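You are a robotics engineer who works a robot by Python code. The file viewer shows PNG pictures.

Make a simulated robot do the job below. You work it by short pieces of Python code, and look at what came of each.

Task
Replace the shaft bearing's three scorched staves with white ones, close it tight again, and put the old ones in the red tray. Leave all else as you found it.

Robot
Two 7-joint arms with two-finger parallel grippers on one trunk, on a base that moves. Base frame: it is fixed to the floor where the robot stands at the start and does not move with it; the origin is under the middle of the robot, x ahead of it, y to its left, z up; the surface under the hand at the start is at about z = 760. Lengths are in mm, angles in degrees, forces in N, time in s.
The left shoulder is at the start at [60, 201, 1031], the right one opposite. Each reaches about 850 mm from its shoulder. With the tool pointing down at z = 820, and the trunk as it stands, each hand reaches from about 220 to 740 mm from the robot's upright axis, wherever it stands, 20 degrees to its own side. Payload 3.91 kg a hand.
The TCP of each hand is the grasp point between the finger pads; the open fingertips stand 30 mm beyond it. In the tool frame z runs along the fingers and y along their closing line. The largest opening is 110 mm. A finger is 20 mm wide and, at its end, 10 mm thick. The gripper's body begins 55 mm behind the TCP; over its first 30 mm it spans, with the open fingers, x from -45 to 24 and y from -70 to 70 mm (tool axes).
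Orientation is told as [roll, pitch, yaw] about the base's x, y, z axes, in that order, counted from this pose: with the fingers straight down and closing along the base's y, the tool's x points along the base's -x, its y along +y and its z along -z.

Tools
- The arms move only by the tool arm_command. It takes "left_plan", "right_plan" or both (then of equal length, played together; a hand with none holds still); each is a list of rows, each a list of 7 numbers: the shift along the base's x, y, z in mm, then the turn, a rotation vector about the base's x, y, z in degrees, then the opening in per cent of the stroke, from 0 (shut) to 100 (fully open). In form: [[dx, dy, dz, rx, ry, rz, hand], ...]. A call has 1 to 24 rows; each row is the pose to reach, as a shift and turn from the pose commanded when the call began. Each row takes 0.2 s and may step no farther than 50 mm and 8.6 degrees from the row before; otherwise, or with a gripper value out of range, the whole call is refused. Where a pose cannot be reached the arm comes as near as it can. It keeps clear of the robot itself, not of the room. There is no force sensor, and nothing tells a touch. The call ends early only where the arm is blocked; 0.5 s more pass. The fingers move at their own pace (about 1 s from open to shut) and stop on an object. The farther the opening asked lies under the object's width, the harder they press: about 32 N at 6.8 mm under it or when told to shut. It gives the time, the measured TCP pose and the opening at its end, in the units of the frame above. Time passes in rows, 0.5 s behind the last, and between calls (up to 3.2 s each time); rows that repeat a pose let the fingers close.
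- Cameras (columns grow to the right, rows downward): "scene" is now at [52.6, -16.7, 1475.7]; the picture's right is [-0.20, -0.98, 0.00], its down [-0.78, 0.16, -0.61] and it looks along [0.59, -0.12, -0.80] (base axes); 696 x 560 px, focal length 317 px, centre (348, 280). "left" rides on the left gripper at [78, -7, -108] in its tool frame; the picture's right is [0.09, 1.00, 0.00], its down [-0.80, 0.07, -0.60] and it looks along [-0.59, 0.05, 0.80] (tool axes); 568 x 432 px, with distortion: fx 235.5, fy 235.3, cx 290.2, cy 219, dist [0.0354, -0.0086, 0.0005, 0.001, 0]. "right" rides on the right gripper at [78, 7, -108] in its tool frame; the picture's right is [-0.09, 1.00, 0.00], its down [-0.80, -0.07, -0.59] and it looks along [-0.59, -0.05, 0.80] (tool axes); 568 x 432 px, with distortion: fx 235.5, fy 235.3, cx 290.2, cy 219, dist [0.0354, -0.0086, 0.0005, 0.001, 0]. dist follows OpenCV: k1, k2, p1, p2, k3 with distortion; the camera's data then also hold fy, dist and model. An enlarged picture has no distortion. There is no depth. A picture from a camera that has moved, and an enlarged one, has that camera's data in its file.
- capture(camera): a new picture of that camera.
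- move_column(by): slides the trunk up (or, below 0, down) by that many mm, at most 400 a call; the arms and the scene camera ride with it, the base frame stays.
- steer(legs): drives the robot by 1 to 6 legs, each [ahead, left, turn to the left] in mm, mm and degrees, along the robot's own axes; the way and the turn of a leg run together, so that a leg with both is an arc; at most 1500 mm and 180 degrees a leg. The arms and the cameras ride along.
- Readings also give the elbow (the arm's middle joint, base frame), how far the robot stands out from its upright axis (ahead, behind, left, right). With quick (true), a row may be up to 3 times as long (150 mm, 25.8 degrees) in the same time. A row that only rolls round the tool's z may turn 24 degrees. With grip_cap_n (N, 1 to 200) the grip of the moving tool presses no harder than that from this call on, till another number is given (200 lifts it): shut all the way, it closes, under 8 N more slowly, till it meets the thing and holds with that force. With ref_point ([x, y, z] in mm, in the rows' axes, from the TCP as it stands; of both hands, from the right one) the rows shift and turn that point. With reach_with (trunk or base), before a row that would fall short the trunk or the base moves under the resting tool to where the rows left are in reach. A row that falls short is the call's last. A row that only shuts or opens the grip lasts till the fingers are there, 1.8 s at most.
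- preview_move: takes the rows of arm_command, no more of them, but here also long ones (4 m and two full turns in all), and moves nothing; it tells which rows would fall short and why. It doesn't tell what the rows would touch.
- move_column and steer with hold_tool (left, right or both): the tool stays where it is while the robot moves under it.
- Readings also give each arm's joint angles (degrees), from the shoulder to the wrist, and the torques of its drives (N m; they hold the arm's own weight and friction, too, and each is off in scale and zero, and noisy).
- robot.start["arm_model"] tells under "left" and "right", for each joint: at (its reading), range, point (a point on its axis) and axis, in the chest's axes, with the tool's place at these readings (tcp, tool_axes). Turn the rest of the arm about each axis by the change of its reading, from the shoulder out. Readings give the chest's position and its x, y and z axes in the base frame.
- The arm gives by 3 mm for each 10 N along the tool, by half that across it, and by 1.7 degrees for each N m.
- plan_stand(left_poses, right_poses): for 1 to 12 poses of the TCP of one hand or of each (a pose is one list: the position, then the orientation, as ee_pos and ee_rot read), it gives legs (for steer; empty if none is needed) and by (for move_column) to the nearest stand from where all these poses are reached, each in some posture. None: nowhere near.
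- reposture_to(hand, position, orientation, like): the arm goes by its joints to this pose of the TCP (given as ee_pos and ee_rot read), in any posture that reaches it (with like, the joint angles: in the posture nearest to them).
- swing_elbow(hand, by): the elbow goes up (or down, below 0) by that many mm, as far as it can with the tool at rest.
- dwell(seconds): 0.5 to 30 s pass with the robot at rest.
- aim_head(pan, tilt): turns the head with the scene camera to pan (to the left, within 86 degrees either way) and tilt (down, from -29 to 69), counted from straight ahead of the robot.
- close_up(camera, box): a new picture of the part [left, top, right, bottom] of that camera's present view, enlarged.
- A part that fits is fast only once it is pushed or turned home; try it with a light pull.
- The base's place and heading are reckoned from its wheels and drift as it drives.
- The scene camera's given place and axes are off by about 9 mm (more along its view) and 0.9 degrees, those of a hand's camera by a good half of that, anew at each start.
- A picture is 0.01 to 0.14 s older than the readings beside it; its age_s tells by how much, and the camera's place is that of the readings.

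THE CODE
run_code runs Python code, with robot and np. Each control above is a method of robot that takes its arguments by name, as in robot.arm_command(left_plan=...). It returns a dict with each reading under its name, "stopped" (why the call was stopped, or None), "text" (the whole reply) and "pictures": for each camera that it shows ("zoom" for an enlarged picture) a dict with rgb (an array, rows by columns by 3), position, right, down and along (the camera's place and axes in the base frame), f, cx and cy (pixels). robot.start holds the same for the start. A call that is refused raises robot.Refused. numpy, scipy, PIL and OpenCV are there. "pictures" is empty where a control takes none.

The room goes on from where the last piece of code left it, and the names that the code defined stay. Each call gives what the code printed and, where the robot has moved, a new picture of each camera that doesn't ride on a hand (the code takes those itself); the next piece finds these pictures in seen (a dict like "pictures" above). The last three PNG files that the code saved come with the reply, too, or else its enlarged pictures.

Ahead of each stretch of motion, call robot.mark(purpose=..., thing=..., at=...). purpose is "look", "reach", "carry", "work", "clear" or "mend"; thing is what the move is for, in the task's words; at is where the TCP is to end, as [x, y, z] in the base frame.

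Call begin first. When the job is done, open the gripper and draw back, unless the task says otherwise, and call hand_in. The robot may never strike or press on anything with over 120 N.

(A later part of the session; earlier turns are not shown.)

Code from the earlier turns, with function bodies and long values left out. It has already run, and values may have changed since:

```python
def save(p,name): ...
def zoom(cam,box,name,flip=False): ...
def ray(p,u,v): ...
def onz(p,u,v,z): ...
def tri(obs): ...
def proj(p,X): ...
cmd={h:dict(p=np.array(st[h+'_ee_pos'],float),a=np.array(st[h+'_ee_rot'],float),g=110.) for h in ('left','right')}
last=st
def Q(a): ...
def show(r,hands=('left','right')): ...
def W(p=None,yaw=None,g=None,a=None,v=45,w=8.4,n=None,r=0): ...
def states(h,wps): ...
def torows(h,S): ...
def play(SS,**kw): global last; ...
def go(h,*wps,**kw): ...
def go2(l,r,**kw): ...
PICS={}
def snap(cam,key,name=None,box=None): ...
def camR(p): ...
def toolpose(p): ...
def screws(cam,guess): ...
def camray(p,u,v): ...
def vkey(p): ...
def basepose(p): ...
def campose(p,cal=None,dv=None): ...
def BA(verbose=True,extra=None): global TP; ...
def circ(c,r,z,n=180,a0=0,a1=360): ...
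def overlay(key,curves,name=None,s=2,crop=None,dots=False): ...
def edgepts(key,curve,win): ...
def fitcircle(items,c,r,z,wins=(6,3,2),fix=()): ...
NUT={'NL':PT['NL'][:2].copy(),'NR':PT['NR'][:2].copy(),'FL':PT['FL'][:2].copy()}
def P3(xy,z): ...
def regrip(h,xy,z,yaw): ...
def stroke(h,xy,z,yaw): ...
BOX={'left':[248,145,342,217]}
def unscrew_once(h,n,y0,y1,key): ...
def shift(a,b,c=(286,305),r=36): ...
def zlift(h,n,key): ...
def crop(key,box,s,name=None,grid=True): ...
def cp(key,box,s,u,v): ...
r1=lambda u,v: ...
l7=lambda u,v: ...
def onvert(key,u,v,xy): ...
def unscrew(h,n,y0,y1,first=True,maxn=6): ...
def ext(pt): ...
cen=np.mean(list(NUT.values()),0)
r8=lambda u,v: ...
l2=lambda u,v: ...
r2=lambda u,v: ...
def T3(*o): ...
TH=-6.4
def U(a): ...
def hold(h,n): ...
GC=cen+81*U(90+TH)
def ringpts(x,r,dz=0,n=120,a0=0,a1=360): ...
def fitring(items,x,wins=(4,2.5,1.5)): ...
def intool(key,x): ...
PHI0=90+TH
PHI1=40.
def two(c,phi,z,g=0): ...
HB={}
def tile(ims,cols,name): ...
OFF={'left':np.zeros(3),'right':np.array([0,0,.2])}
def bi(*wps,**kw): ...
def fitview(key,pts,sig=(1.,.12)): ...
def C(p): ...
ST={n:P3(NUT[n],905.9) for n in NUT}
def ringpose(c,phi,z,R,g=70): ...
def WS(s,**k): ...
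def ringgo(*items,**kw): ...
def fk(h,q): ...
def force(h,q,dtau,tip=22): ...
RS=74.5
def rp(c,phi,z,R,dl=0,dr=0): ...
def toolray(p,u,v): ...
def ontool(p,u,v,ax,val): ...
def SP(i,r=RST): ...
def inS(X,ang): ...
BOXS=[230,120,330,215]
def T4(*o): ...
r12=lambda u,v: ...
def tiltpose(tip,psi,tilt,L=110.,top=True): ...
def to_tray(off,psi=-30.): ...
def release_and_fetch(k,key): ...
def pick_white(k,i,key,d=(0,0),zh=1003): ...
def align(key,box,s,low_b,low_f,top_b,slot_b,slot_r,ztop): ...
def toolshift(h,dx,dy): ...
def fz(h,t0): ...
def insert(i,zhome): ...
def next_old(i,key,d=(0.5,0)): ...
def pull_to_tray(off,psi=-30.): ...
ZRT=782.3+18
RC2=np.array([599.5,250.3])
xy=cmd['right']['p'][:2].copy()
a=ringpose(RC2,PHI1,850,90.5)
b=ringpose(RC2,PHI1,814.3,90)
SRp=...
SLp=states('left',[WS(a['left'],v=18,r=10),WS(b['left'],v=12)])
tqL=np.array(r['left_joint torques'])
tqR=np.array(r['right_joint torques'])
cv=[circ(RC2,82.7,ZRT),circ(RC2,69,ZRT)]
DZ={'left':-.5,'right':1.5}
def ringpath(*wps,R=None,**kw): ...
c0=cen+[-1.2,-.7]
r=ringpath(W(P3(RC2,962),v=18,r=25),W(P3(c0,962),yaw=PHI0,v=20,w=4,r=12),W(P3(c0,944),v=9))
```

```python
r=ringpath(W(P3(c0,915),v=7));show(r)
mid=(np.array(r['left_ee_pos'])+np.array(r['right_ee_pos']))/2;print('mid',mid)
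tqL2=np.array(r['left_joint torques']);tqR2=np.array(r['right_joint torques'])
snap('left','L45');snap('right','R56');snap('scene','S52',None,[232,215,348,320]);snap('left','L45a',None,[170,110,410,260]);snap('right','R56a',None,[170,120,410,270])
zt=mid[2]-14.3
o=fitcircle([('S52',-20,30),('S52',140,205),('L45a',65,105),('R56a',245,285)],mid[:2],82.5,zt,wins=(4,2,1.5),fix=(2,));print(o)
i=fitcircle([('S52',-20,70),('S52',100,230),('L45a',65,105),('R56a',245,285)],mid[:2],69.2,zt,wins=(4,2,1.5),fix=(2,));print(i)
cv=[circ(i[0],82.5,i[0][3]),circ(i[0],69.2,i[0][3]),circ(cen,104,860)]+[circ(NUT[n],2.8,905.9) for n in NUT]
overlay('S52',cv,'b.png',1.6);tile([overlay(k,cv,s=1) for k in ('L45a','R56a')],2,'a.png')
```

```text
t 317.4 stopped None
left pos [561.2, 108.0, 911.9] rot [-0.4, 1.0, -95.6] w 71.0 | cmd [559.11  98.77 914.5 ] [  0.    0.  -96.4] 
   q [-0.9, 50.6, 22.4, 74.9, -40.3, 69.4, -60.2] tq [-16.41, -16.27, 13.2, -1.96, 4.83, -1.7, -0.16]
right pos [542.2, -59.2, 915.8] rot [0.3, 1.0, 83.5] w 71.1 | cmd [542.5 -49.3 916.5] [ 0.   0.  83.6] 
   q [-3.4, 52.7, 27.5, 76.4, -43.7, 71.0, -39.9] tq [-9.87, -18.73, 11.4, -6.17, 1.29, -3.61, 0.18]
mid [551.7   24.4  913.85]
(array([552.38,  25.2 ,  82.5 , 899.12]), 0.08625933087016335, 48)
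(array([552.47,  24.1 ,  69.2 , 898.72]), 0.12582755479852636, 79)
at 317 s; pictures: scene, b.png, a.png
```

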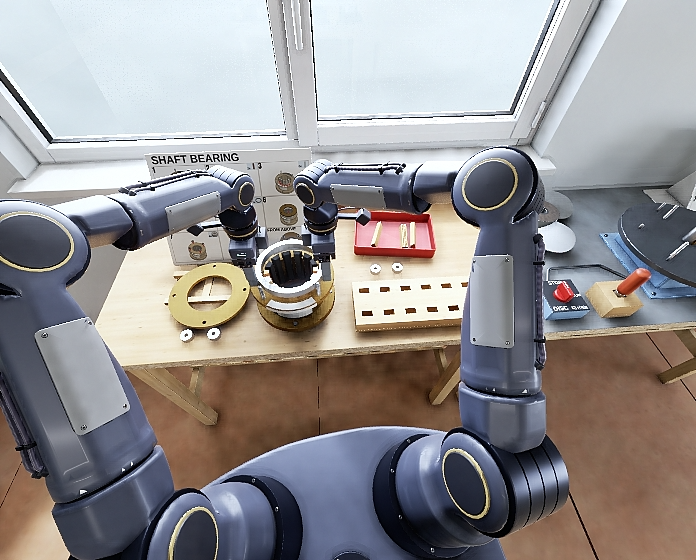

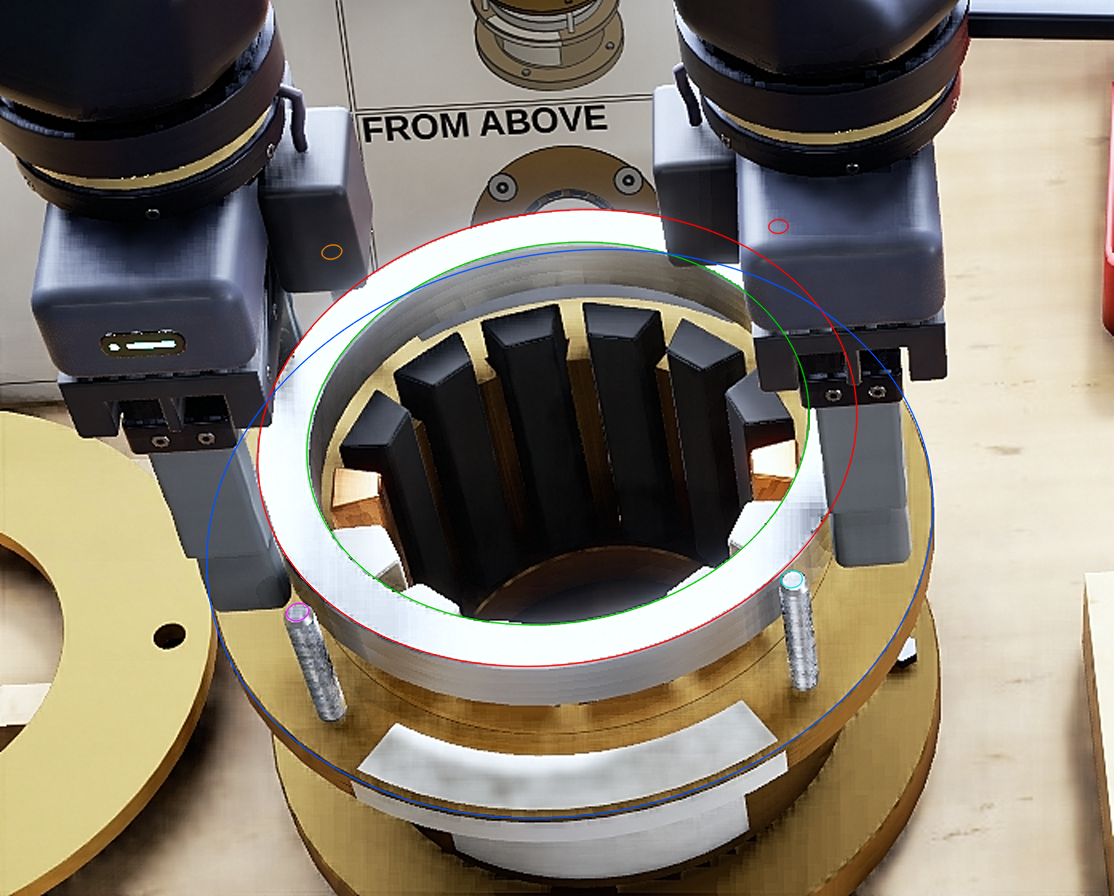

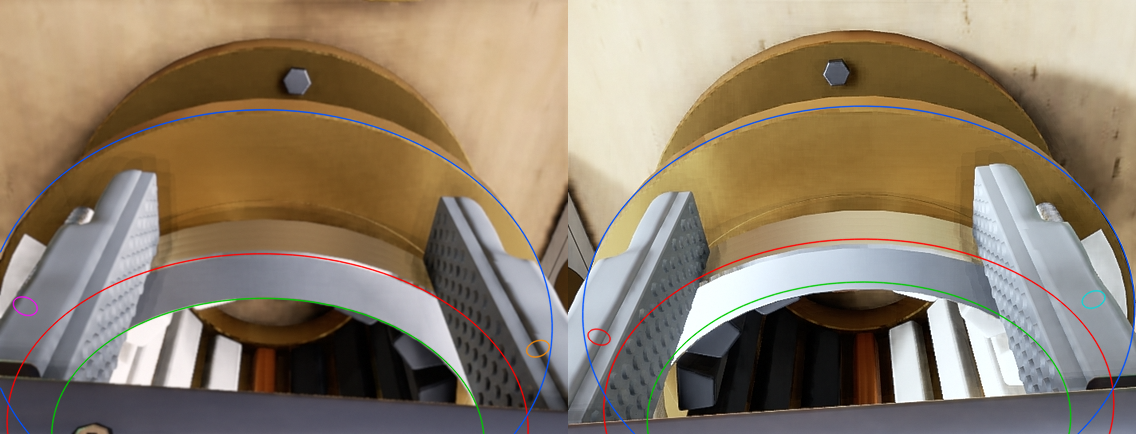

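```python
DZ.update(left=.7,right=-.3)
r=ringpath(W(P3(c0+[0,.4],891.5),v=3.4));show(r)
print(fz('left',tqL2),fz('right',tqR2))
snap('scene','S53',None,[232,215,348,320]);snap('left','L46a',None,[170,110,410,260]);snap('right','R57a',None,[170,120,410,270])
cv=[circ(cen,82.5,878),circ(cen,69.2,878)]
overlay('S53',cv,'b.png',1.6);tile([overlay(k,cv,s=1) for k in ('L46a','R57a')],2,'a.png')
```

```text
t 319.1 stopped None
left pos [560.8, 108.6, 893.1] rot [-0.2, 1.1, -95.7] w 71.0 | cmd [559.11  99.17 892.2 ] [  0.    0.  -96.4] 
   q [-0.4, 52.4, 21.4, 75.7, -41.3, 66.6, -59.8] tq [-16.12, -13.84, 13.48, -1.77, 5.05, -1.63, -0.21]
right pos [542.6, -58.0, 893.0] rot [0.3, 1.0, 83.4] w 71.2 | cmd [542.5 -48.9 891.2] [ 0.   0.  83.6] 
   q [-3.1, 54.6, 26.4, 77.3, -44.7, 68.0, -39.2] tq [-9.27, -15.23, 10.41, -5.02, 1.42, -3.71, 0.08]
[-0.64 -0.69 -1.74] [-0.05  0.67 -6.31]
at 319 s; pictures: scene, b.png, a.png
```

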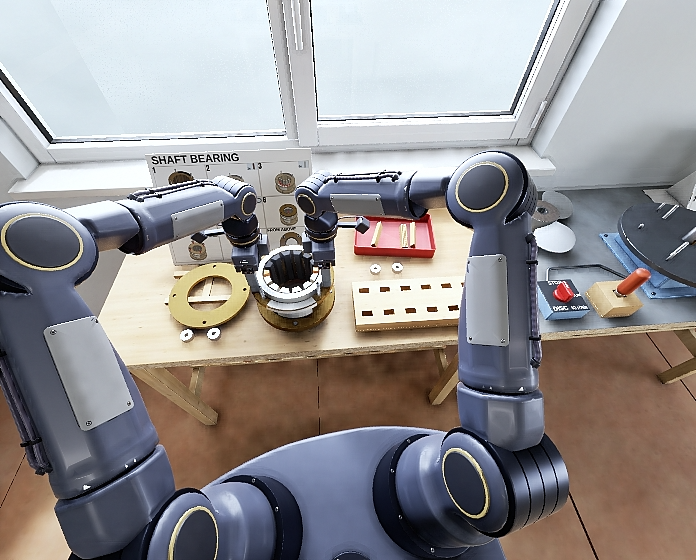

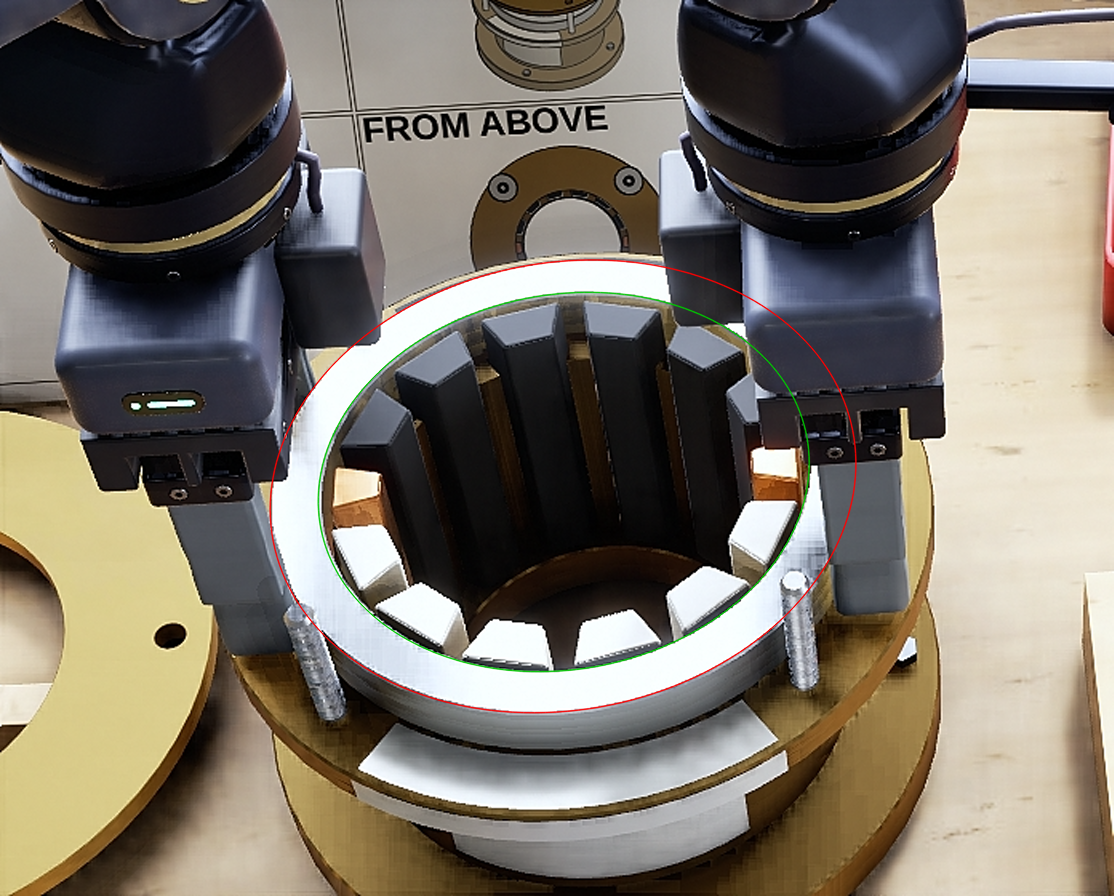

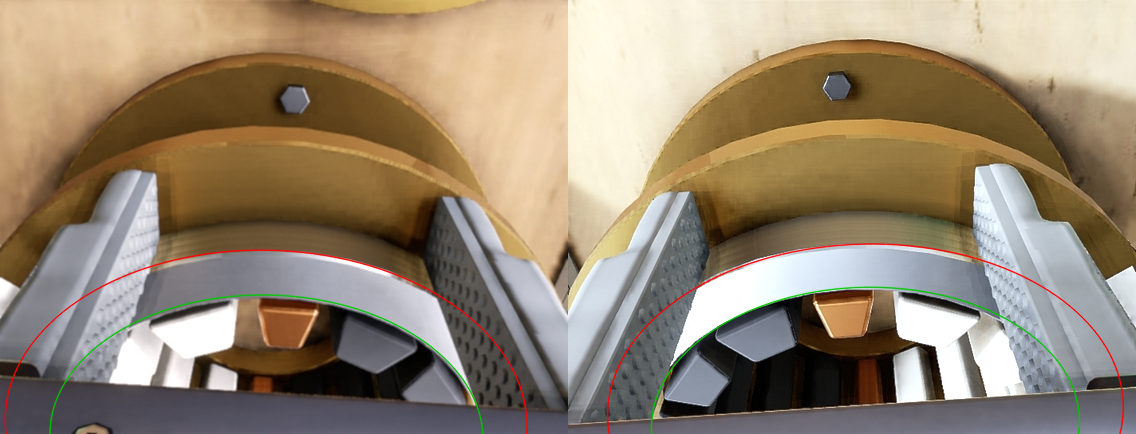

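```python
snap('scene','S54',None,[145,235,265,345])
def holes(key,uvs,z=782.3): return np.array([onz(C(key),u,v,z)[:2] for u,v in uvs])
H1=holes('S28c',[(396,159),(549,276),(344,443),(191,307)]);print(H1,H1.mean(0))
H2=holes('L28',[(309,174),(219,124),(374,79)]);print(H2,(H2[1]+H2[2])/2)
H3=np.r_[holes('L27',[(270,55)]),holes('R18',[(306,68)])];print(H3)
for H in (H1,):
    d=H-H.mean(0);print(np.linalg.norm(d,axis=1),np.degrees(np.arctan2(d[:,1],d[:,0])))
d=H3[0]-H3[1];print(np.linalg.norm(d),np.degrees(np.arctan2(d[1],d[0])));m=H3.mean(0);a=np.degrees(np.arctan2(d[1],d[0]));print(m+64.3*U(a-90))
tile([PICS['S28c']['rgb'][120:500,130:600],PICS['S54']['rgb'][120:500,130:600]],2,'a.png')
```

```text
[[687.93 241.13]
 [590.06 158.68]
 [507.44 257.27]
 [605.93 339.95]] [597.84 249.26]
[[690.92 241.14]
 [591.83 158.96]
 [608.62 339.31]] [600.22 249.13]
[[606.46 339.63]
 [506.77 255.86]]
[90.46 90.91 90.75 91.05] [ -5.15 -94.91 174.93  84.9 ]
130.20423135116633 40.04190429682366
[597.98 248.52]
at 319 s; pictures: a.png
```

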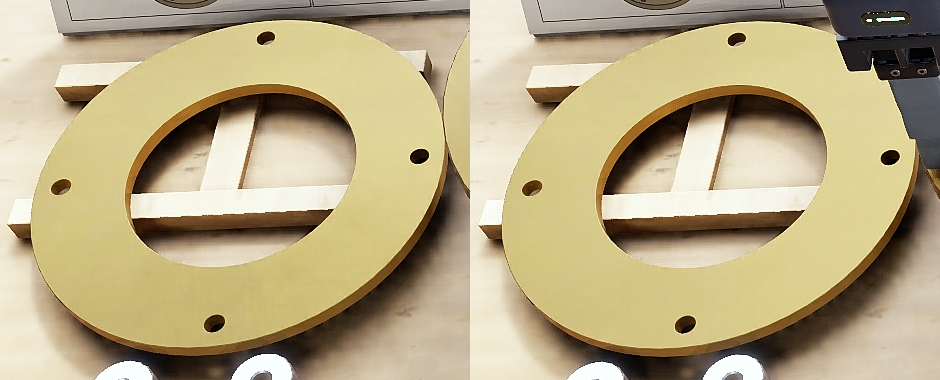

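```python
CC=np.array([598.6,249.])
robot.mark(purpose='clear',thing='let go of the steel ring',at=list(ringpose(cen,PHI0,960,90)['left'][:3]))
r=ringgo((rp(cen,PHI0,892.5,90.5),dict(n=4)));show(r)
snap('scene','S55',None,[232,215,348,320])
gl=CC+81*U(PHI1);gr=CC-81*U(PHI1)
robot.mark(purpose='reach',thing='cover, with both hands',at=list(P3(gl,804.3)))
pl=cmd['left']['p'].copy();pr=cmd['right']['p'].copy()
SRp=states('right',[W(P3(pr,968),v=22,r=25),W([532,120,968],yaw=-32,g=58,v=30,r=40),W(P3(gr,945),yaw=PHI1-90,v=28,r=25),W(P3(gr,835),v=28)])
SLp=states('left',[W(P3(pl,968),v=22,r=25),W(P3(gl,960),yaw=PHI1-90,g=58,v=18,r=35),W(P3(gl,835),v=16)])
print(len(SLp),len(SRp))
r=play({'left':SLp,'right':SRp});show(r)
snap('left','L47');snap('right','R58')
cv=[circ(CC,104,782.3),circ(CC,58,782.3)]+[circ(CC+90.9*U(-5+90*k),4.7,782.3) for k in range(4)]
tile([overlay(k,cv,s=1.6,crop=[0,0,568,270]) for k in ('L47','R58')],1,'a.png');save(PICS['S55'],'b.png')
```

```text
t 320.3 stopped None
left pos [561.8, 114.5, 892.6] rot [-0.5, -0.2, -96.3] w 69.6 | cmd [562.1  115.38 892.5 ] [  0.    0.  -96.4] 
   q [1.0, 51.9, 22.0, 75.9, -40.4, 66.3, -61.8] tq [-6.14, -20.11, 3.91, -3.62, -0.09, 0.06, -0.05]
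right pos [542.6, -64.6, 892.4] rot [0.3, -0.1, 83.3] w 69.8 | cmd [541.92 -64.5  892.5 ] [ 0.   0.  83.6] 
   q [-1.6, 53.6, 26.7, 78.6, -44.2, 66.6, -39.9] tq [-4.6, -21.84, 3.68, -4.59, -0.26, 0.0, -0.01]
22 23
t 325.4 stopped None
left pos [659.9, 301.5, 834.3] rot [0.1, 0.0, -50.1] w 58.7 | cmd [660.65 301.07 835.  ] [  0.   0. -50.] 
   q [13.3, 65.8, 14.1, 42.8, -34.7, 72.2, -46.9] tq [-7.1, -24.28, 2.4, -3.78, -0.09, -0.09, -0.03]
right pos [534.8, 197.6, 833.4] rot [-0.3, 0.0, -49.8] w 57.8 | cmd [536.55 196.93 835.  ] [  0.   0. -50.] 
   q [-37.4, 84.8, 3.9, 35.8, -20.5, 73.4, 96.3] tq [-4.41, -27.91, 0.83, -5.57, -0.24, -0.09, 0.0]
at 325 s; pictures: scene, a.png, b.png
```

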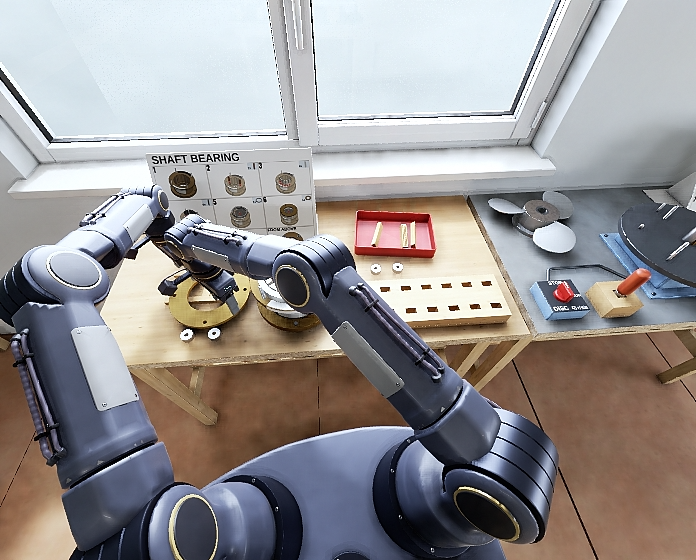

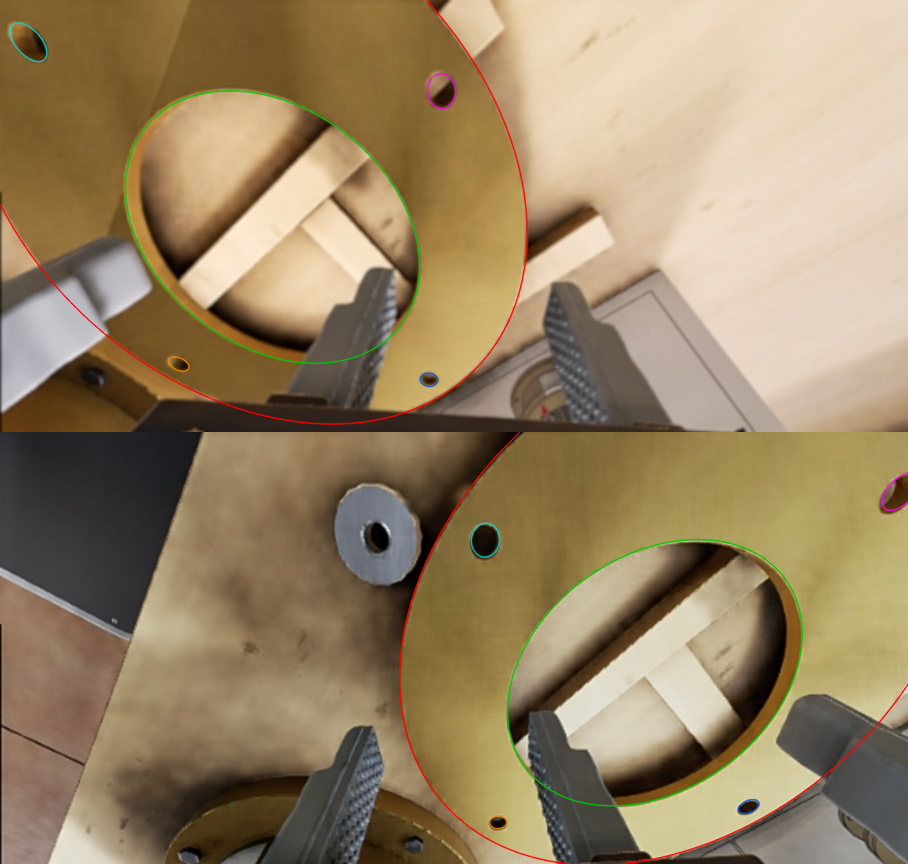

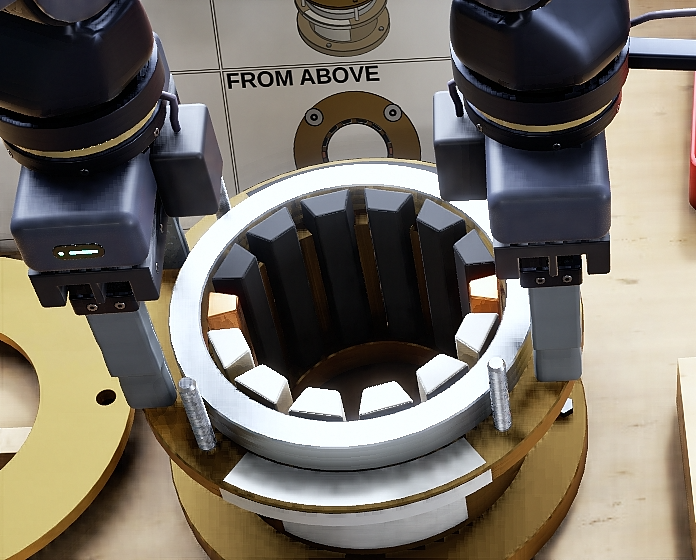

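```python
r=go2([W(P3(gl,814),v=11),W(P3(gl,805.2),v=5)],[W(P3(gr+[1,-.3],815),v=11),W(P3(gr+[1,-.3],805.8),v=5)]);show(r)
r=go2([W(g=0)],[W(g=0)]);show(r)
snap('left','L48');snap('right','R59')
cmd['obj']=dict(p=P3(CC,805.2),a=np.array([0,0,PHI1-90]),g=0.);OFF['right']=np.array([1,-.3,.6])
robot.mark(purpose='carry',thing='cover back onto the studs',at=list(P3(GC,908.5)))
r=bi(W(P3(CC,826),v=7));show(r)
snap('left','L49');snap('right','R60')
tile([crop(k,[0,0,568,270],1) for k in ('L48','R59','L49','R60')],2,'a.png')
```

```text
t 326.6 stopped None
left pos [661.3, 300.7, 804.9] rot [0.1, 0.0, -50.1] w 58.7 | cmd [660.65 301.07 805.2 ] [  0.   0. -50.] 
   q [14.1, 68.6, 13.5, 42.5, -34.9, 69.6, -47.0] tq [-7.57, -25.38, 2.31, -3.97, -0.09, -0.06, 0.0]
right pos [537.0, 195.5, 806.0] rot [-0.3, 0.0, -49.8] w 57.8 | cmd [537.55 196.63 805.8 ] [  0.   0. -50.] 
   q [-36.7, 87.3, 3.5, 35.5, -20.6, 70.9, 96.1] tq [-4.18, -28.32, 0.65, -5.69, -0.19, -0.06, -0.07]
t 327.8 stopped None
left pos [660.3, 301.5, 804.5] rot [-0.3, 0.0, -50.0] w 47.4 | cmd [660.65 301.07 805.2 ] [  0.   0. -50.] 
   q [14.1, 68.9, 13.6, 42.0, -34.7, 70.1, -47.2] tq [-6.6, -26.11, 2.25, -5.08, -0.57, -0.54, -0.19]
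right pos [538.1, 197.8, 805.7] rot [-0.2, 0.0, -49.8] w 47.8 | cmd [537.55 196.63 805.8 ] [  0.   0. -50.] 
   q [-36.7, 87.6, 3.5, 35.0, -20.6, 71.1, 96.1] tq [-4.05, -27.86, 0.22, -4.88, -0.28, 0.28, -0.04]
t 328.8 stopped None
left pos [660.6, 300.0, 822.5] rot [-0.4, 0.1, -49.9] w 47.4 | cmd [660.65 301.07 826.  ] [  0.   0. -50.] 
   q [13.5, 67.0, 13.7, 42.5, -34.3, 71.6, -47.0] tq [-8.03, -31.85, 2.39, -5.53, -0.91, -0.57, -0.04]
right pos [537.3, 196.0, 822.6] rot [-0.4, 0.0, -49.8] w 47.8 | cmd [537.55 196.63 826.6 ] [  0.   0. -50.] 
   q [-37.1, 85.7, 3.5, 35.5, -20.3, 72.7, 96.0] tq [-4.91, -32.76, 0.91, -7.62, -0.23, 0.79, -0.07]
at 329 s; pictures: scene, a.png
```

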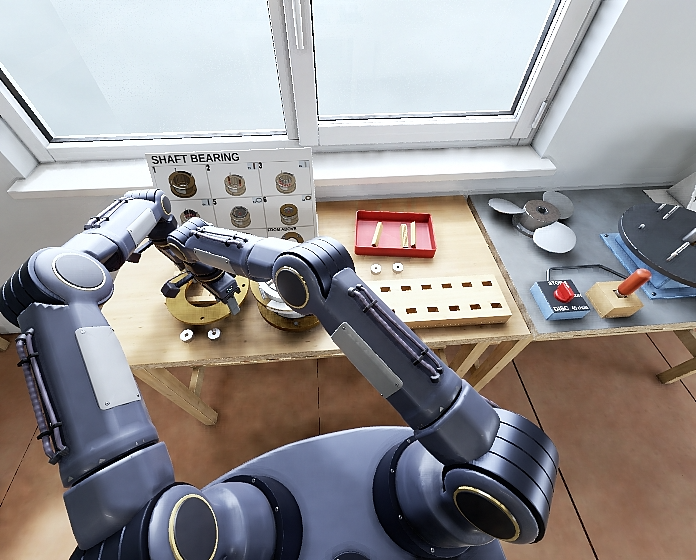

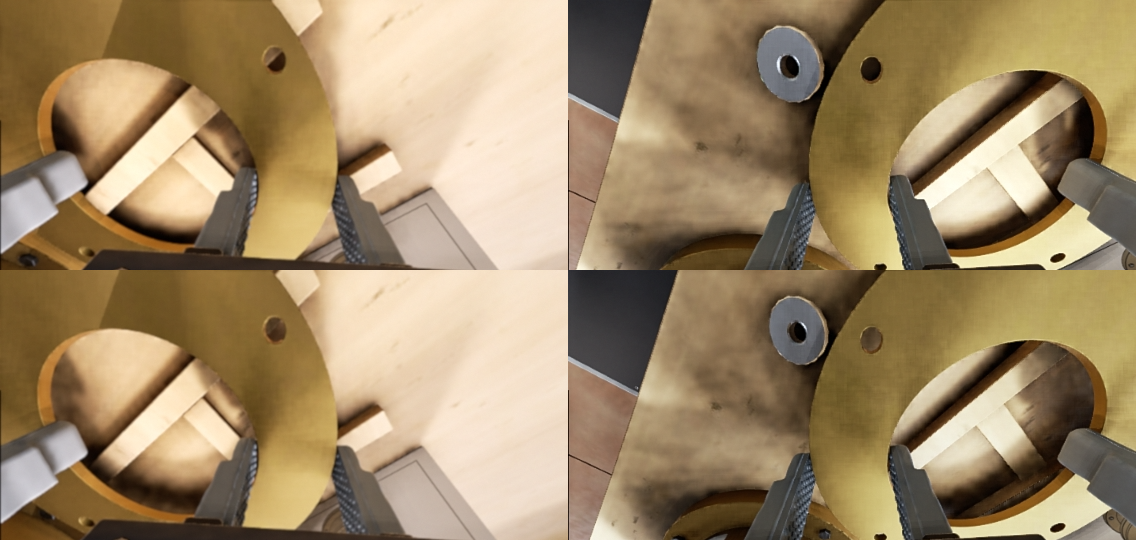

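```python
OFF['right']=np.array([.3,0,.6])
r=bi(W(P3(CC,965),v=20,r=25),W(P3(cen,965),yaw=TH,v=22,w=4.5,r=12),W(P3(cen,944),v=8));show(r)
snap('left','L50h',None,HB['left']);snap('right','R61h',None,HB['right']);snap('scene','S56','b.png',[220,215,360,340])
tile([crop(k,[170,90,430,350],2.2) for k in ('L50h','R61h','L24h','R15h')],2,'a.png')
```

```text
t 333.3 stopped None
left pos [562.3, 105.1, 944.2] rot [-0.3, 0.1, -6.1] w 47.4 | cmd [561.04 105.93 944.  ] [ 0.   0.  -6.4] 
   q [-9.7, 46.4, 8.9, 73.4, -27.3, 68.7, 21.8] tq [-6.85, -23.83, 2.75, -5.35, -0.41, 0.5, -0.1]
right pos [544.6, -55.8, 943.9] rot [0.1, -0.2, -6.2] w 47.8 | cmd [543.28 -55.06 944.6 ] [ 0.   0.  -6.4] 
   q [-14.1, 47.4, 10.7, 75.3, -28.7, 68.0, 41.3] tq [-4.0, -25.7, 3.28, -7.77, -0.47, 0.1, 0.03]
at 333 s; pictures: scene, b.png, a.png
```

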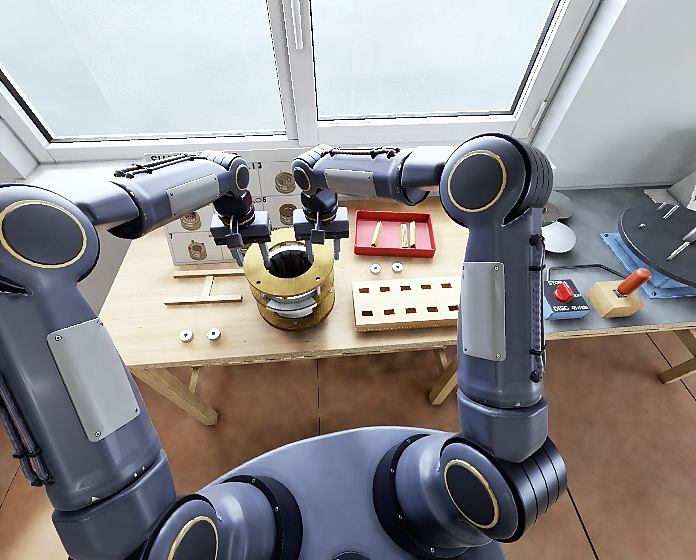

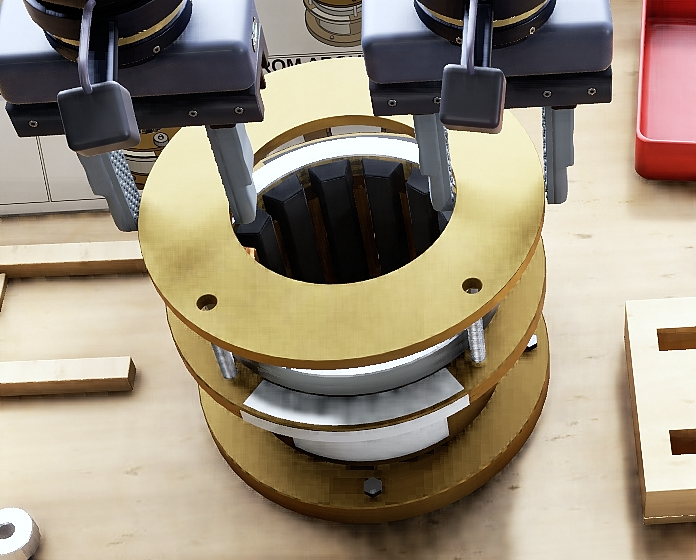

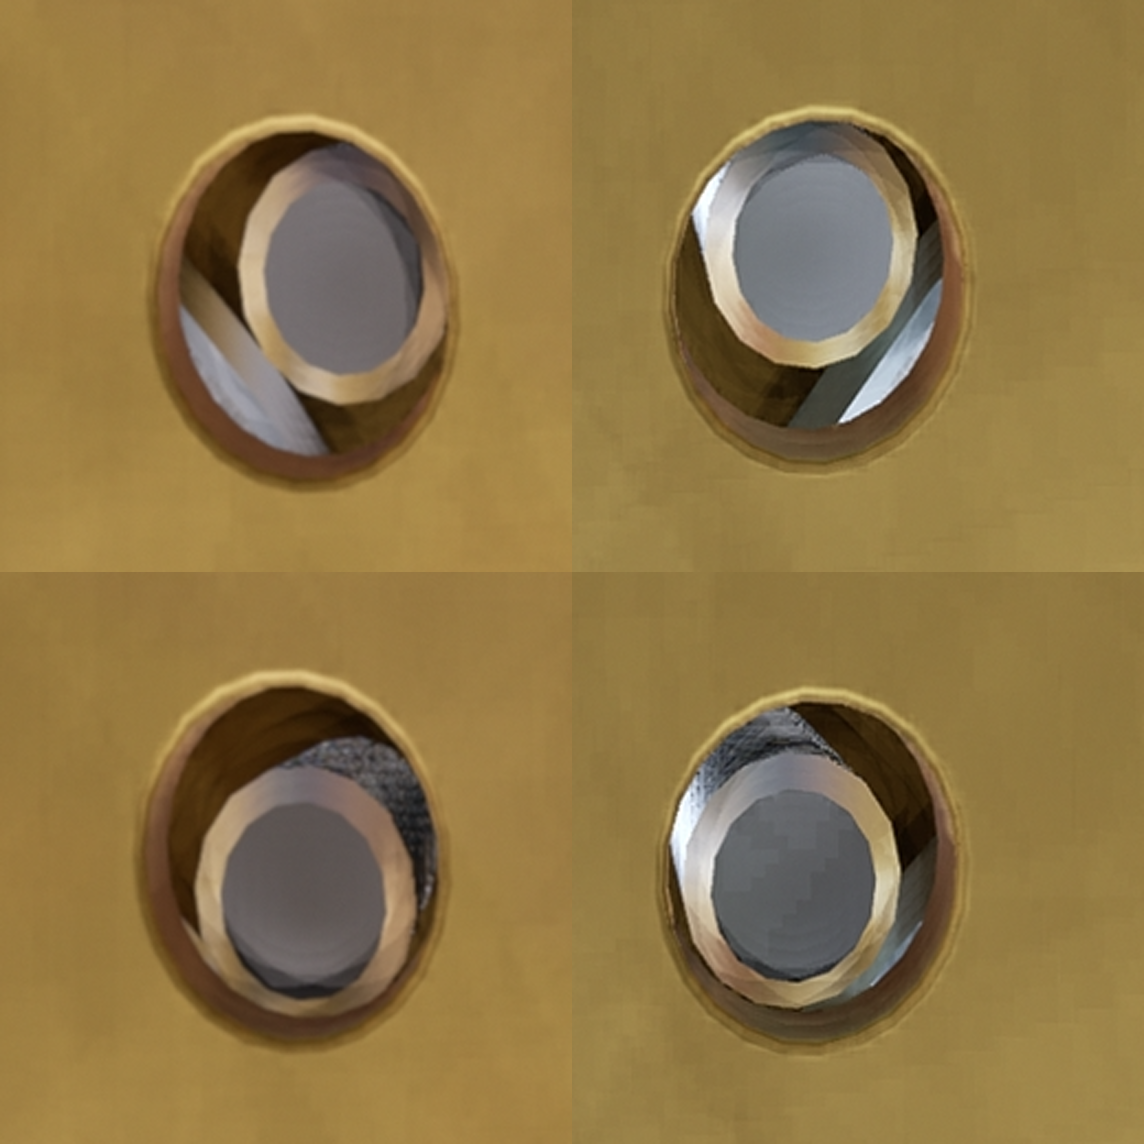

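```python
def holeoff(key,hole,stud,dz=22.6):
    p=C(key);zt=basepose(PICS[key])[0][2]-dz;f=lambda uv:(170+uv[0]/2.2,90+uv[1]/2.2)
    return (onz(p,*f(stud),905.9)-onz(p,*f(hole),zt))[:2]
eL=holeoff('L50h',(304,303),(342,279));eR=holeoff('R61h',(247,289),(240,248));print(eL,eR)
print('ref',holeoff('L24h',(295,289),(303,327)),holeoff('R15h',(243,299),(221,312)))
```

```text
[0.02 0.51] [0.14 0.54]
ref [ 1.58 -0.36] [ 1.17 -0.41]
at 333 s; pictures: none, as the robot has not moved
```

```python
tqL2=np.array(last['left_joint torques']);tqR2=np.array(last['right_joint torques'])
c1=cen+[.1,.5]
r=bi(W(P3(c1,938),v=3),W(P3(c1,927),v=2.8));show(r);FL_,FR_=fz('left',tqL2),fz('right',tqR2);print(FL_,FR_)
dz=max(r['left_ee_pos'][2],r['right_ee_pos'][2])-927
if dz<2.5 and min(FL_[2],FR_[2])>-6:
    r=bi(W(P3(c1,912),v=4),W(P3(c1,907.3),v=2.4));show(r);print(fz('left',tqL2),fz('right',tqR2))
snap('left','L51h',None,HB['left']);snap('right','R62h',None,HB['right']);snap('scene','S57','b.png',[230,225,350,340])
tile([PICS[k]['rgb'] for k in ('L51h','R62h')],2,'a.png')
```

```text
t 335.0 stopped None
left pos [560.8, 106.9, 925.7] rot [-0.3, 0.2, -6.2] w 47.4 | cmd [561.14 106.43 927.  ] [ 0.   0.  -6.4] 
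   q [-9.1, 47.6, 8.4, 74.5, -27.7, 66.4, 22.0] tq [-5.8, -24.18, 2.61, -4.86, -0.62, 0.45, -0.16]
right pos [543.8, -53.0, 926.5] rot [0.2, -0.1, -6.2] w 47.8 | cmd [543.38 -54.56 927.6 ] [ 0.   0.  -6.4] 
   q [-13.9, 48.9, 10.2, 76.2, -29.1, 65.7, 41.7] tq [-4.2, -26.22, 1.56, -7.75, -0.67, 0.3, 0.1]
[ 0.5   0.73 -1.48] [-0.02 -1.6  -0.07]
t 336.4 stopped None
left pos [560.6, 104.9, 909.7] rot [-0.3, -0.1, -6.4] w 47.4 | cmd [561.14 106.43 907.3 ] [ 0.   0.  -6.4] 
   q [-8.7, 49.0, 7.9, 75.5, -28.3, 63.7, 22.2] tq [-5.91, -21.14, 2.07, -4.67, -0.55, 0.4, -0.09]
right pos [543.6, -54.2, 909.9] rot [0.1, -0.3, -6.3] w 47.8 | cmd [543.38 -54.56 907.9 ] [ 0.   0.  -6.4] 
   q [-12.5, 50.4, 11.4, 77.2, -31.1, 63.6, 43.3] tq [-4.02, -22.19, 2.7, -6.31, -0.26, -0.02, -0.02]
[ 0.81  0.28 -4.68] [-0.11  1.22 -6.26]
at 336 s; pictures: scene, b.png, a.png
```

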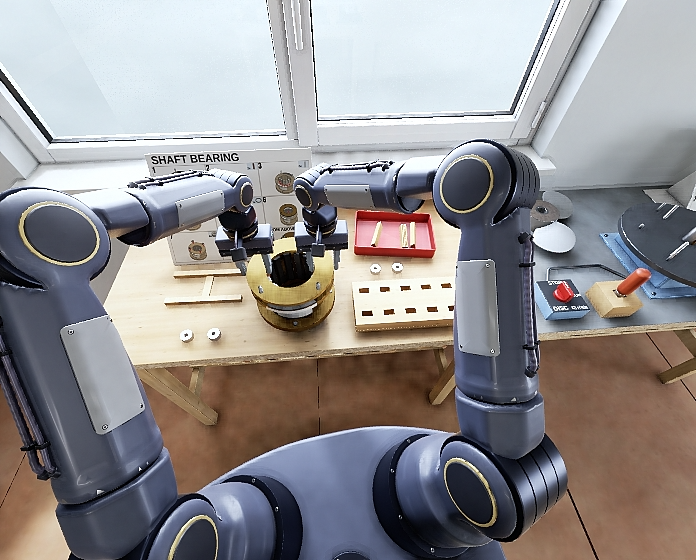

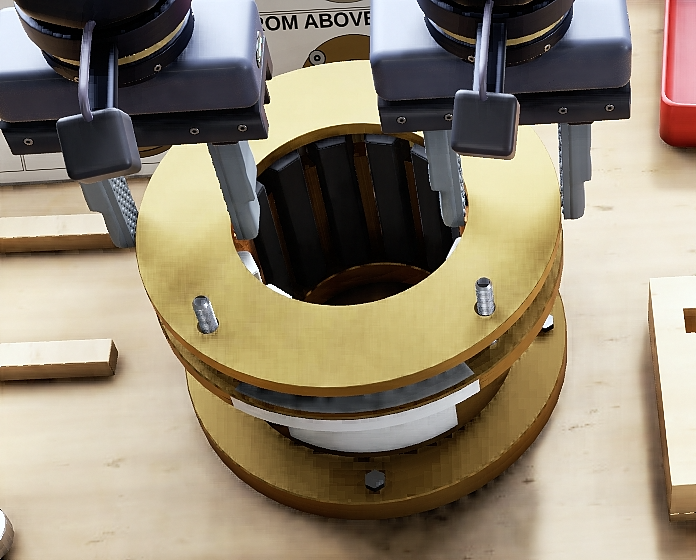

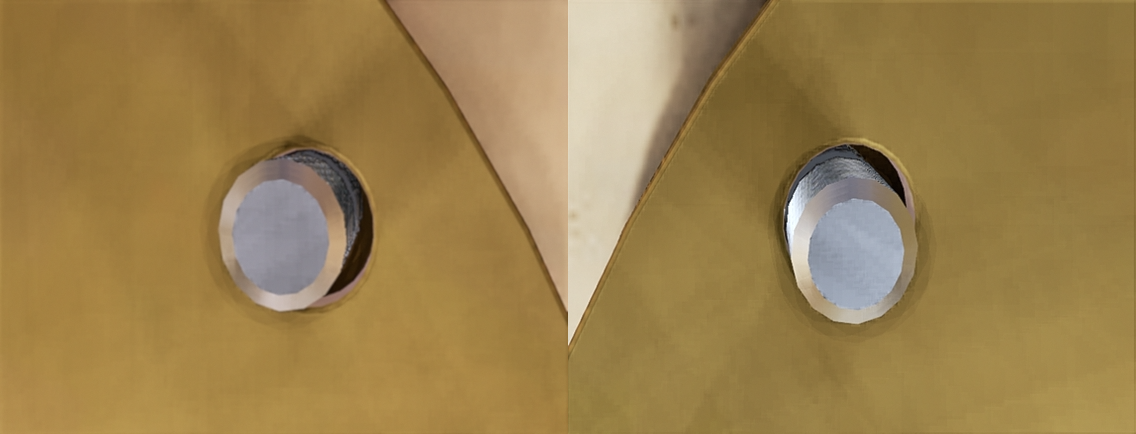

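```python
NP={'NL':np.array([476.9,236.5]),'FL':np.array([486.,301.]),'FR':np.array([601.,-206.5]),'NR':np.array([593.5,-271.])}
pl=cmd['left']['p'].copy();pr=cmd['right']['p'].copy()
robot.mark(purpose='clear',thing='let go of the cover',at=list(P3(pl,955)))
r=go2([W(P3(pl,909.8),g=58,n=2)],[W(P3(pr,910),g=58,n=2)])
robot.mark(purpose='reach',thing='near-left nut on the table (right hand: far-right nut)',at=list(P3(NP['NL'],792.5)))
SLp=states('left',[W(P3(pl,962),v=20,r=18),W(P3(NP['NL']+[3,-5],955),yaw=55,g=46,v=28,r=40),W(P3(NP['NL'],830),yaw=70,v=25)])
SRp=states('right',[W(P3(pr,962),v=20,r=18),W(P3(NP['FR']+[-3,5],955),yaw=70,g=46,v=28,r=40),W(P3(NP['FR'],830),yaw=100,v=25)])
print(len(SLp),len(SRp))
r=play({'left':SLp,'right':SRp});show(r)
def nutshot(h,xy,key,z=772.8):
    p=snap(h,key);uv=proj(C(key),[P3(xy,z)])[0];snap(h,key+'a',None,[uv[0]-47,uv[1]-36,uv[0]+47,uv[1]+36])
    o=fitcircle([(key+'a',0,360)],xy,5.25,z,wins=(14,6,3),fix=(2,3));print(key,'hole',o)
    return o[0][:2],overlay(key+'a',[circ(o[0],5.25,z),circ(o[0],14.6,z),circ(xy,.3,z)],s=1)
a,ia=nutshot('left',NP['NL'],'L52');b,ib=nutshot('right',NP['FR'],'R63');tile([ia,ib],2,'a.png');snap('scene','S58','b.png',[230,225,350,340]);
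```

```text
14 16
t 341.8 stopped None
left pos [476.8, 236.5, 828.4] rot [0.2, 0.1, 69.9] w 46.8 | cmd [476.9 236.5 830. ] [ 0.  0. 70.] 
   q [-4.2, 41.1, -11.5, 100.4, -20.0, 39.3, 81.0] tq [-5.45, -16.29, 1.13, -3.46, -0.06, -0.06, -0.03]
right pos [600.4, -206.4, 829.8] rot [-0.2, -0.1, 100.1] w 46.1 | cmd [ 601.  -206.5  830. ] [  0.   0. 100.] 
   q [14.2, 59.3, 26.3, 68.7, -48.2, 64.6, -74.7] tq [-4.96, -24.15, 3.81, -4.55, -0.23, 0.05, -0.01]
L52 hole (array([476.64, 236.89,   5.25, 772.8 ]), 0.07891079706256798, 90)
R63 hole (array([ 600.49, -207.98,    5.25,  772.8 ]), 0.10192463258593465, 56)
at 342 s; pictures: scene, a.png, b.png
```

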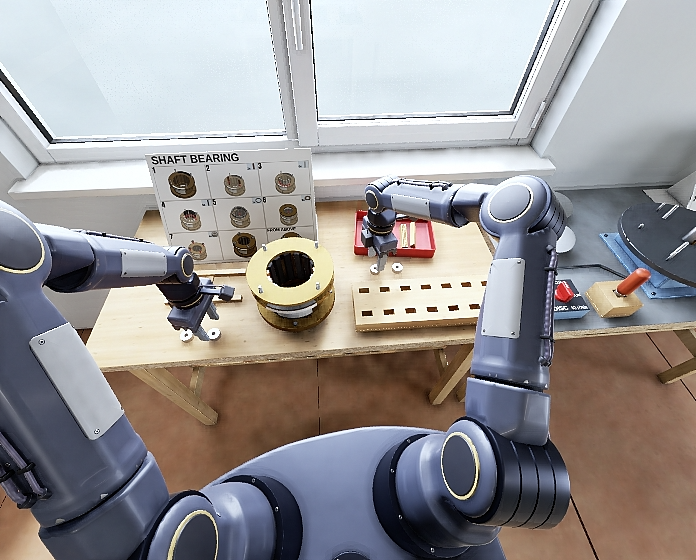

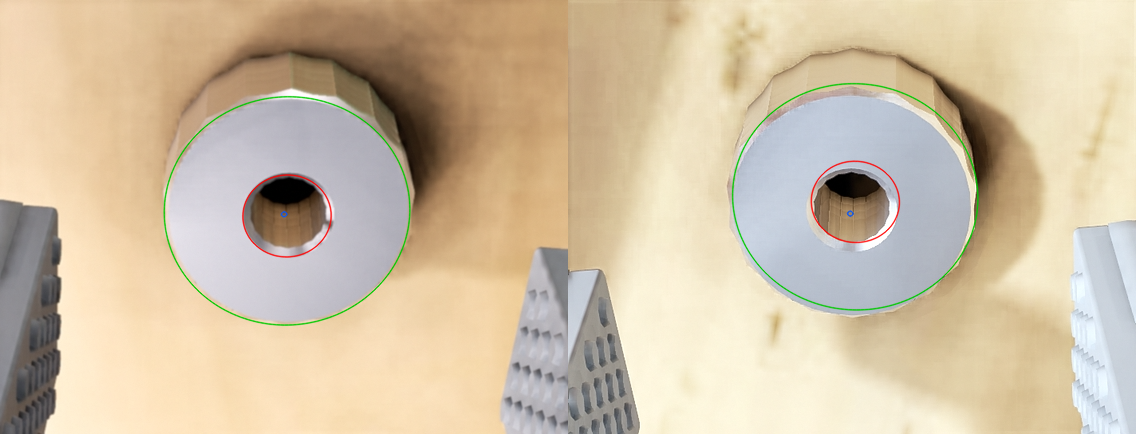

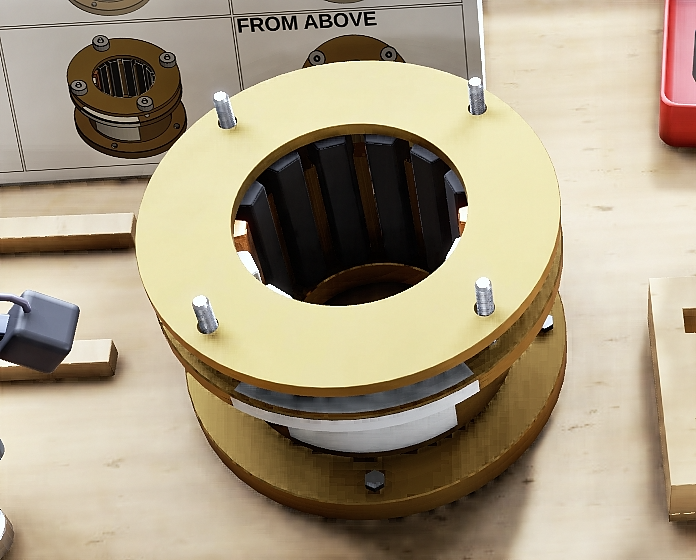

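```python
NP['NL']=np.array([476.7,236.8]);NP['FR']=np.array([601.2,-207.1])
r=go2([W(P3(NP['NL'],803),v=15),W(P3(NP['NL'],793.5),v=5),W(g=0)],[W(P3(NP['FR'],803),v=15),W(P3(NP['FR'],793),v=5),W(g=0)]);show(r)
snap('right','R64',None,BOX['right'])
YS={'NL':158,'FL':159,'FR':209,'NR':216};YE={'NL':-200,'FL':-198,'FR':-148,'NR':-141}
def tostud(h,n):
    c=cmd[h];y0=c['a'][2];y1=YS[n]
    return states(h,[W(P3(c['p'],815),v=15,r=8),W(P3(c['p'],985),yaw=y0+.35*(y1-y0),v=35,r=55),W(P3(NUT[n],985),yaw=y1,v=28,r=8),W(P3(NUT[n],974),v=10)])
def studshot(h,n,key):
    snap(h,key);uv=proj(C(key),[ST[n]])[0];b=BOX[h];snap(h,key+'a',None,[b[0],uv[1]-25,b[2],uv[1]+47]);snap(h,key+'n',None,b)
    tile([overlay(key+'a',[circ(NUT[n],2.8,905.9)],s=1),PICS[key+'n']['rgb']],2,'a.png')
robot.mark(purpose='carry',thing='near-left nut to its stud',at=list(P3(NUT['NL'],925)))
r=play({'left':tostud('left','NL')});show(r,['left']);studshot('left','NL','L53')
```

```text
t 343.9 stopped None
left pos [476.7, 236.5, 793.7] rot [-0.1, 0.0, 70.0] w 28.0 | cmd [476.7 236.8 793.5] [ 0.  0. 70.] 
   q [-3.0, 45.7, -12.2, 100.3, -20.2, 34.1, 81.2] tq [-5.89, -17.79, 0.97, -2.72, -0.07, -0.08, -0.01]
right pos [600.3, -207.2, 792.8] rot [-0.1, -0.1, 100.0] w 28.5 | cmd [ 601.2 -207.1  793. ] [  0.   0. 100.] 
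   q [14.7, 62.9, 24.6, 68.3, -49.5, 61.0, -74.3] tq [-4.67, -24.74, 3.69, -4.06, -0.28, -0.02, -0.03]
t 347.3 stopped None
left pos [494.1, 95.3, 974.8] rot [0.0, -0.1, 158.0] w 28.0 | cmd [495.19  96.38 974.  ] [  0.   0. 158.] 
   q [-40.2, 39.0, -31.6, 87.7, -0.3, 62.6, 172.0] tq [-4.84, -13.88, -0.17, -4.61, 0.06, -0.08, -0.05]
at 347 s; pictures: scene, a.png
```

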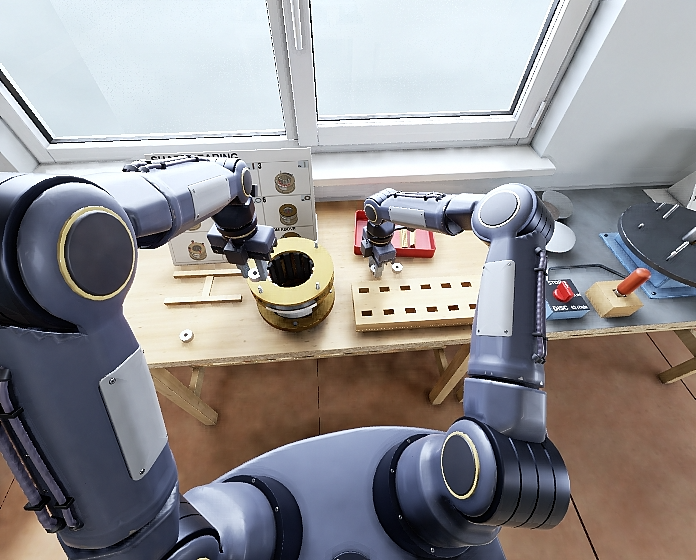

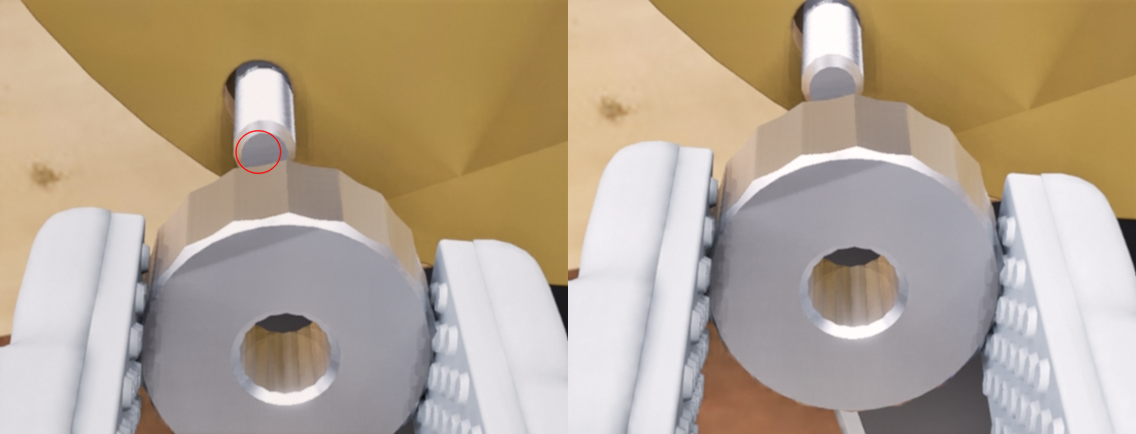

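```python
def nutoff(key,hole,stud,zn=20.8):
    a=PICS[key+'a'];n=PICS[key+'n'];t,Rt=basepose(a)
    H=ontool(n,*hole,2,zn);S=ontool(a,*stud,2,t[2]-905.9)
    e=(Rt@(S-H))[:2];print('hole',H,'stud',S,'world shift',e,'tcp',t);return e
e=nutoff('L53',(286,292),(265,155))
```

```text
hole [-0.38  0.09 20.8 ] stud [ 0.69 -1.72 69.2 ] world shift [1.55 1.33] tcp [493.48  94.26 975.1 ]
at 347 s; pictures: none, as the robot has not moved
```

```python
def seat_nut(h,n,e,key):
    xy=cmd[h]['p'][:2]+e;t0=np.array(last[h+'_joint torques'])
    r=go(h,W(P3(xy,958),v=8),W(P3(xy,942),v=8),W(P3(xy,932),v=3.4));show(r,[h]);F=fz(h,t0);dz=r[h+'_ee_pos'][2]-932;print('F',F,'dz',dz)
    a=snap(h,key+'1',None,BOX[h])['rgb'];ims=[a]
    ok=dz<3 and F[2]>-7
    if ok:
        r=go(h,W(P3(xy,922.5),v=3.2));show(r,[h]);print('F',fz(h,t0));ims.append(snap(h,key+'2',None,BOX[h])['rgb'])
    tile(ims,2,'a.png');return ok
seat_nut('left','NL',e,'L54')
```

```text
t 349.7 stopped None
left pos [496.0, 97.2, 932.5] rot [0.1, -0.2, 157.9] w 28.2 | cmd [496.75  97.71 932.  ] [  0.   0. 158.] 
   q [-45.7, 47.1, -44.1, 90.3, 13.1, 57.1, 161.5] tq [-4.01, -16.02, -2.46, -4.5, -0.32, -0.36, -0.07]
F [1.18 2.71 1.29] dz 0.5
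t 350.6 stopped None
left pos [496.3, 96.9, 924.2] rot [0.3, -0.3, 157.8] w 27.2 | cmd [496.75  97.71 922.5 ] [  0.   0. 158.] 
   q [-45.1, 47.7, -43.6, 90.6, 13.6, 56.2, 161.1] tq [-3.19, -15.29, -3.05, -4.09, -0.64, -0.32, -0.02]
F [1.12 4.39 0.25]
at 351 s; pictures: scene, a.png
```

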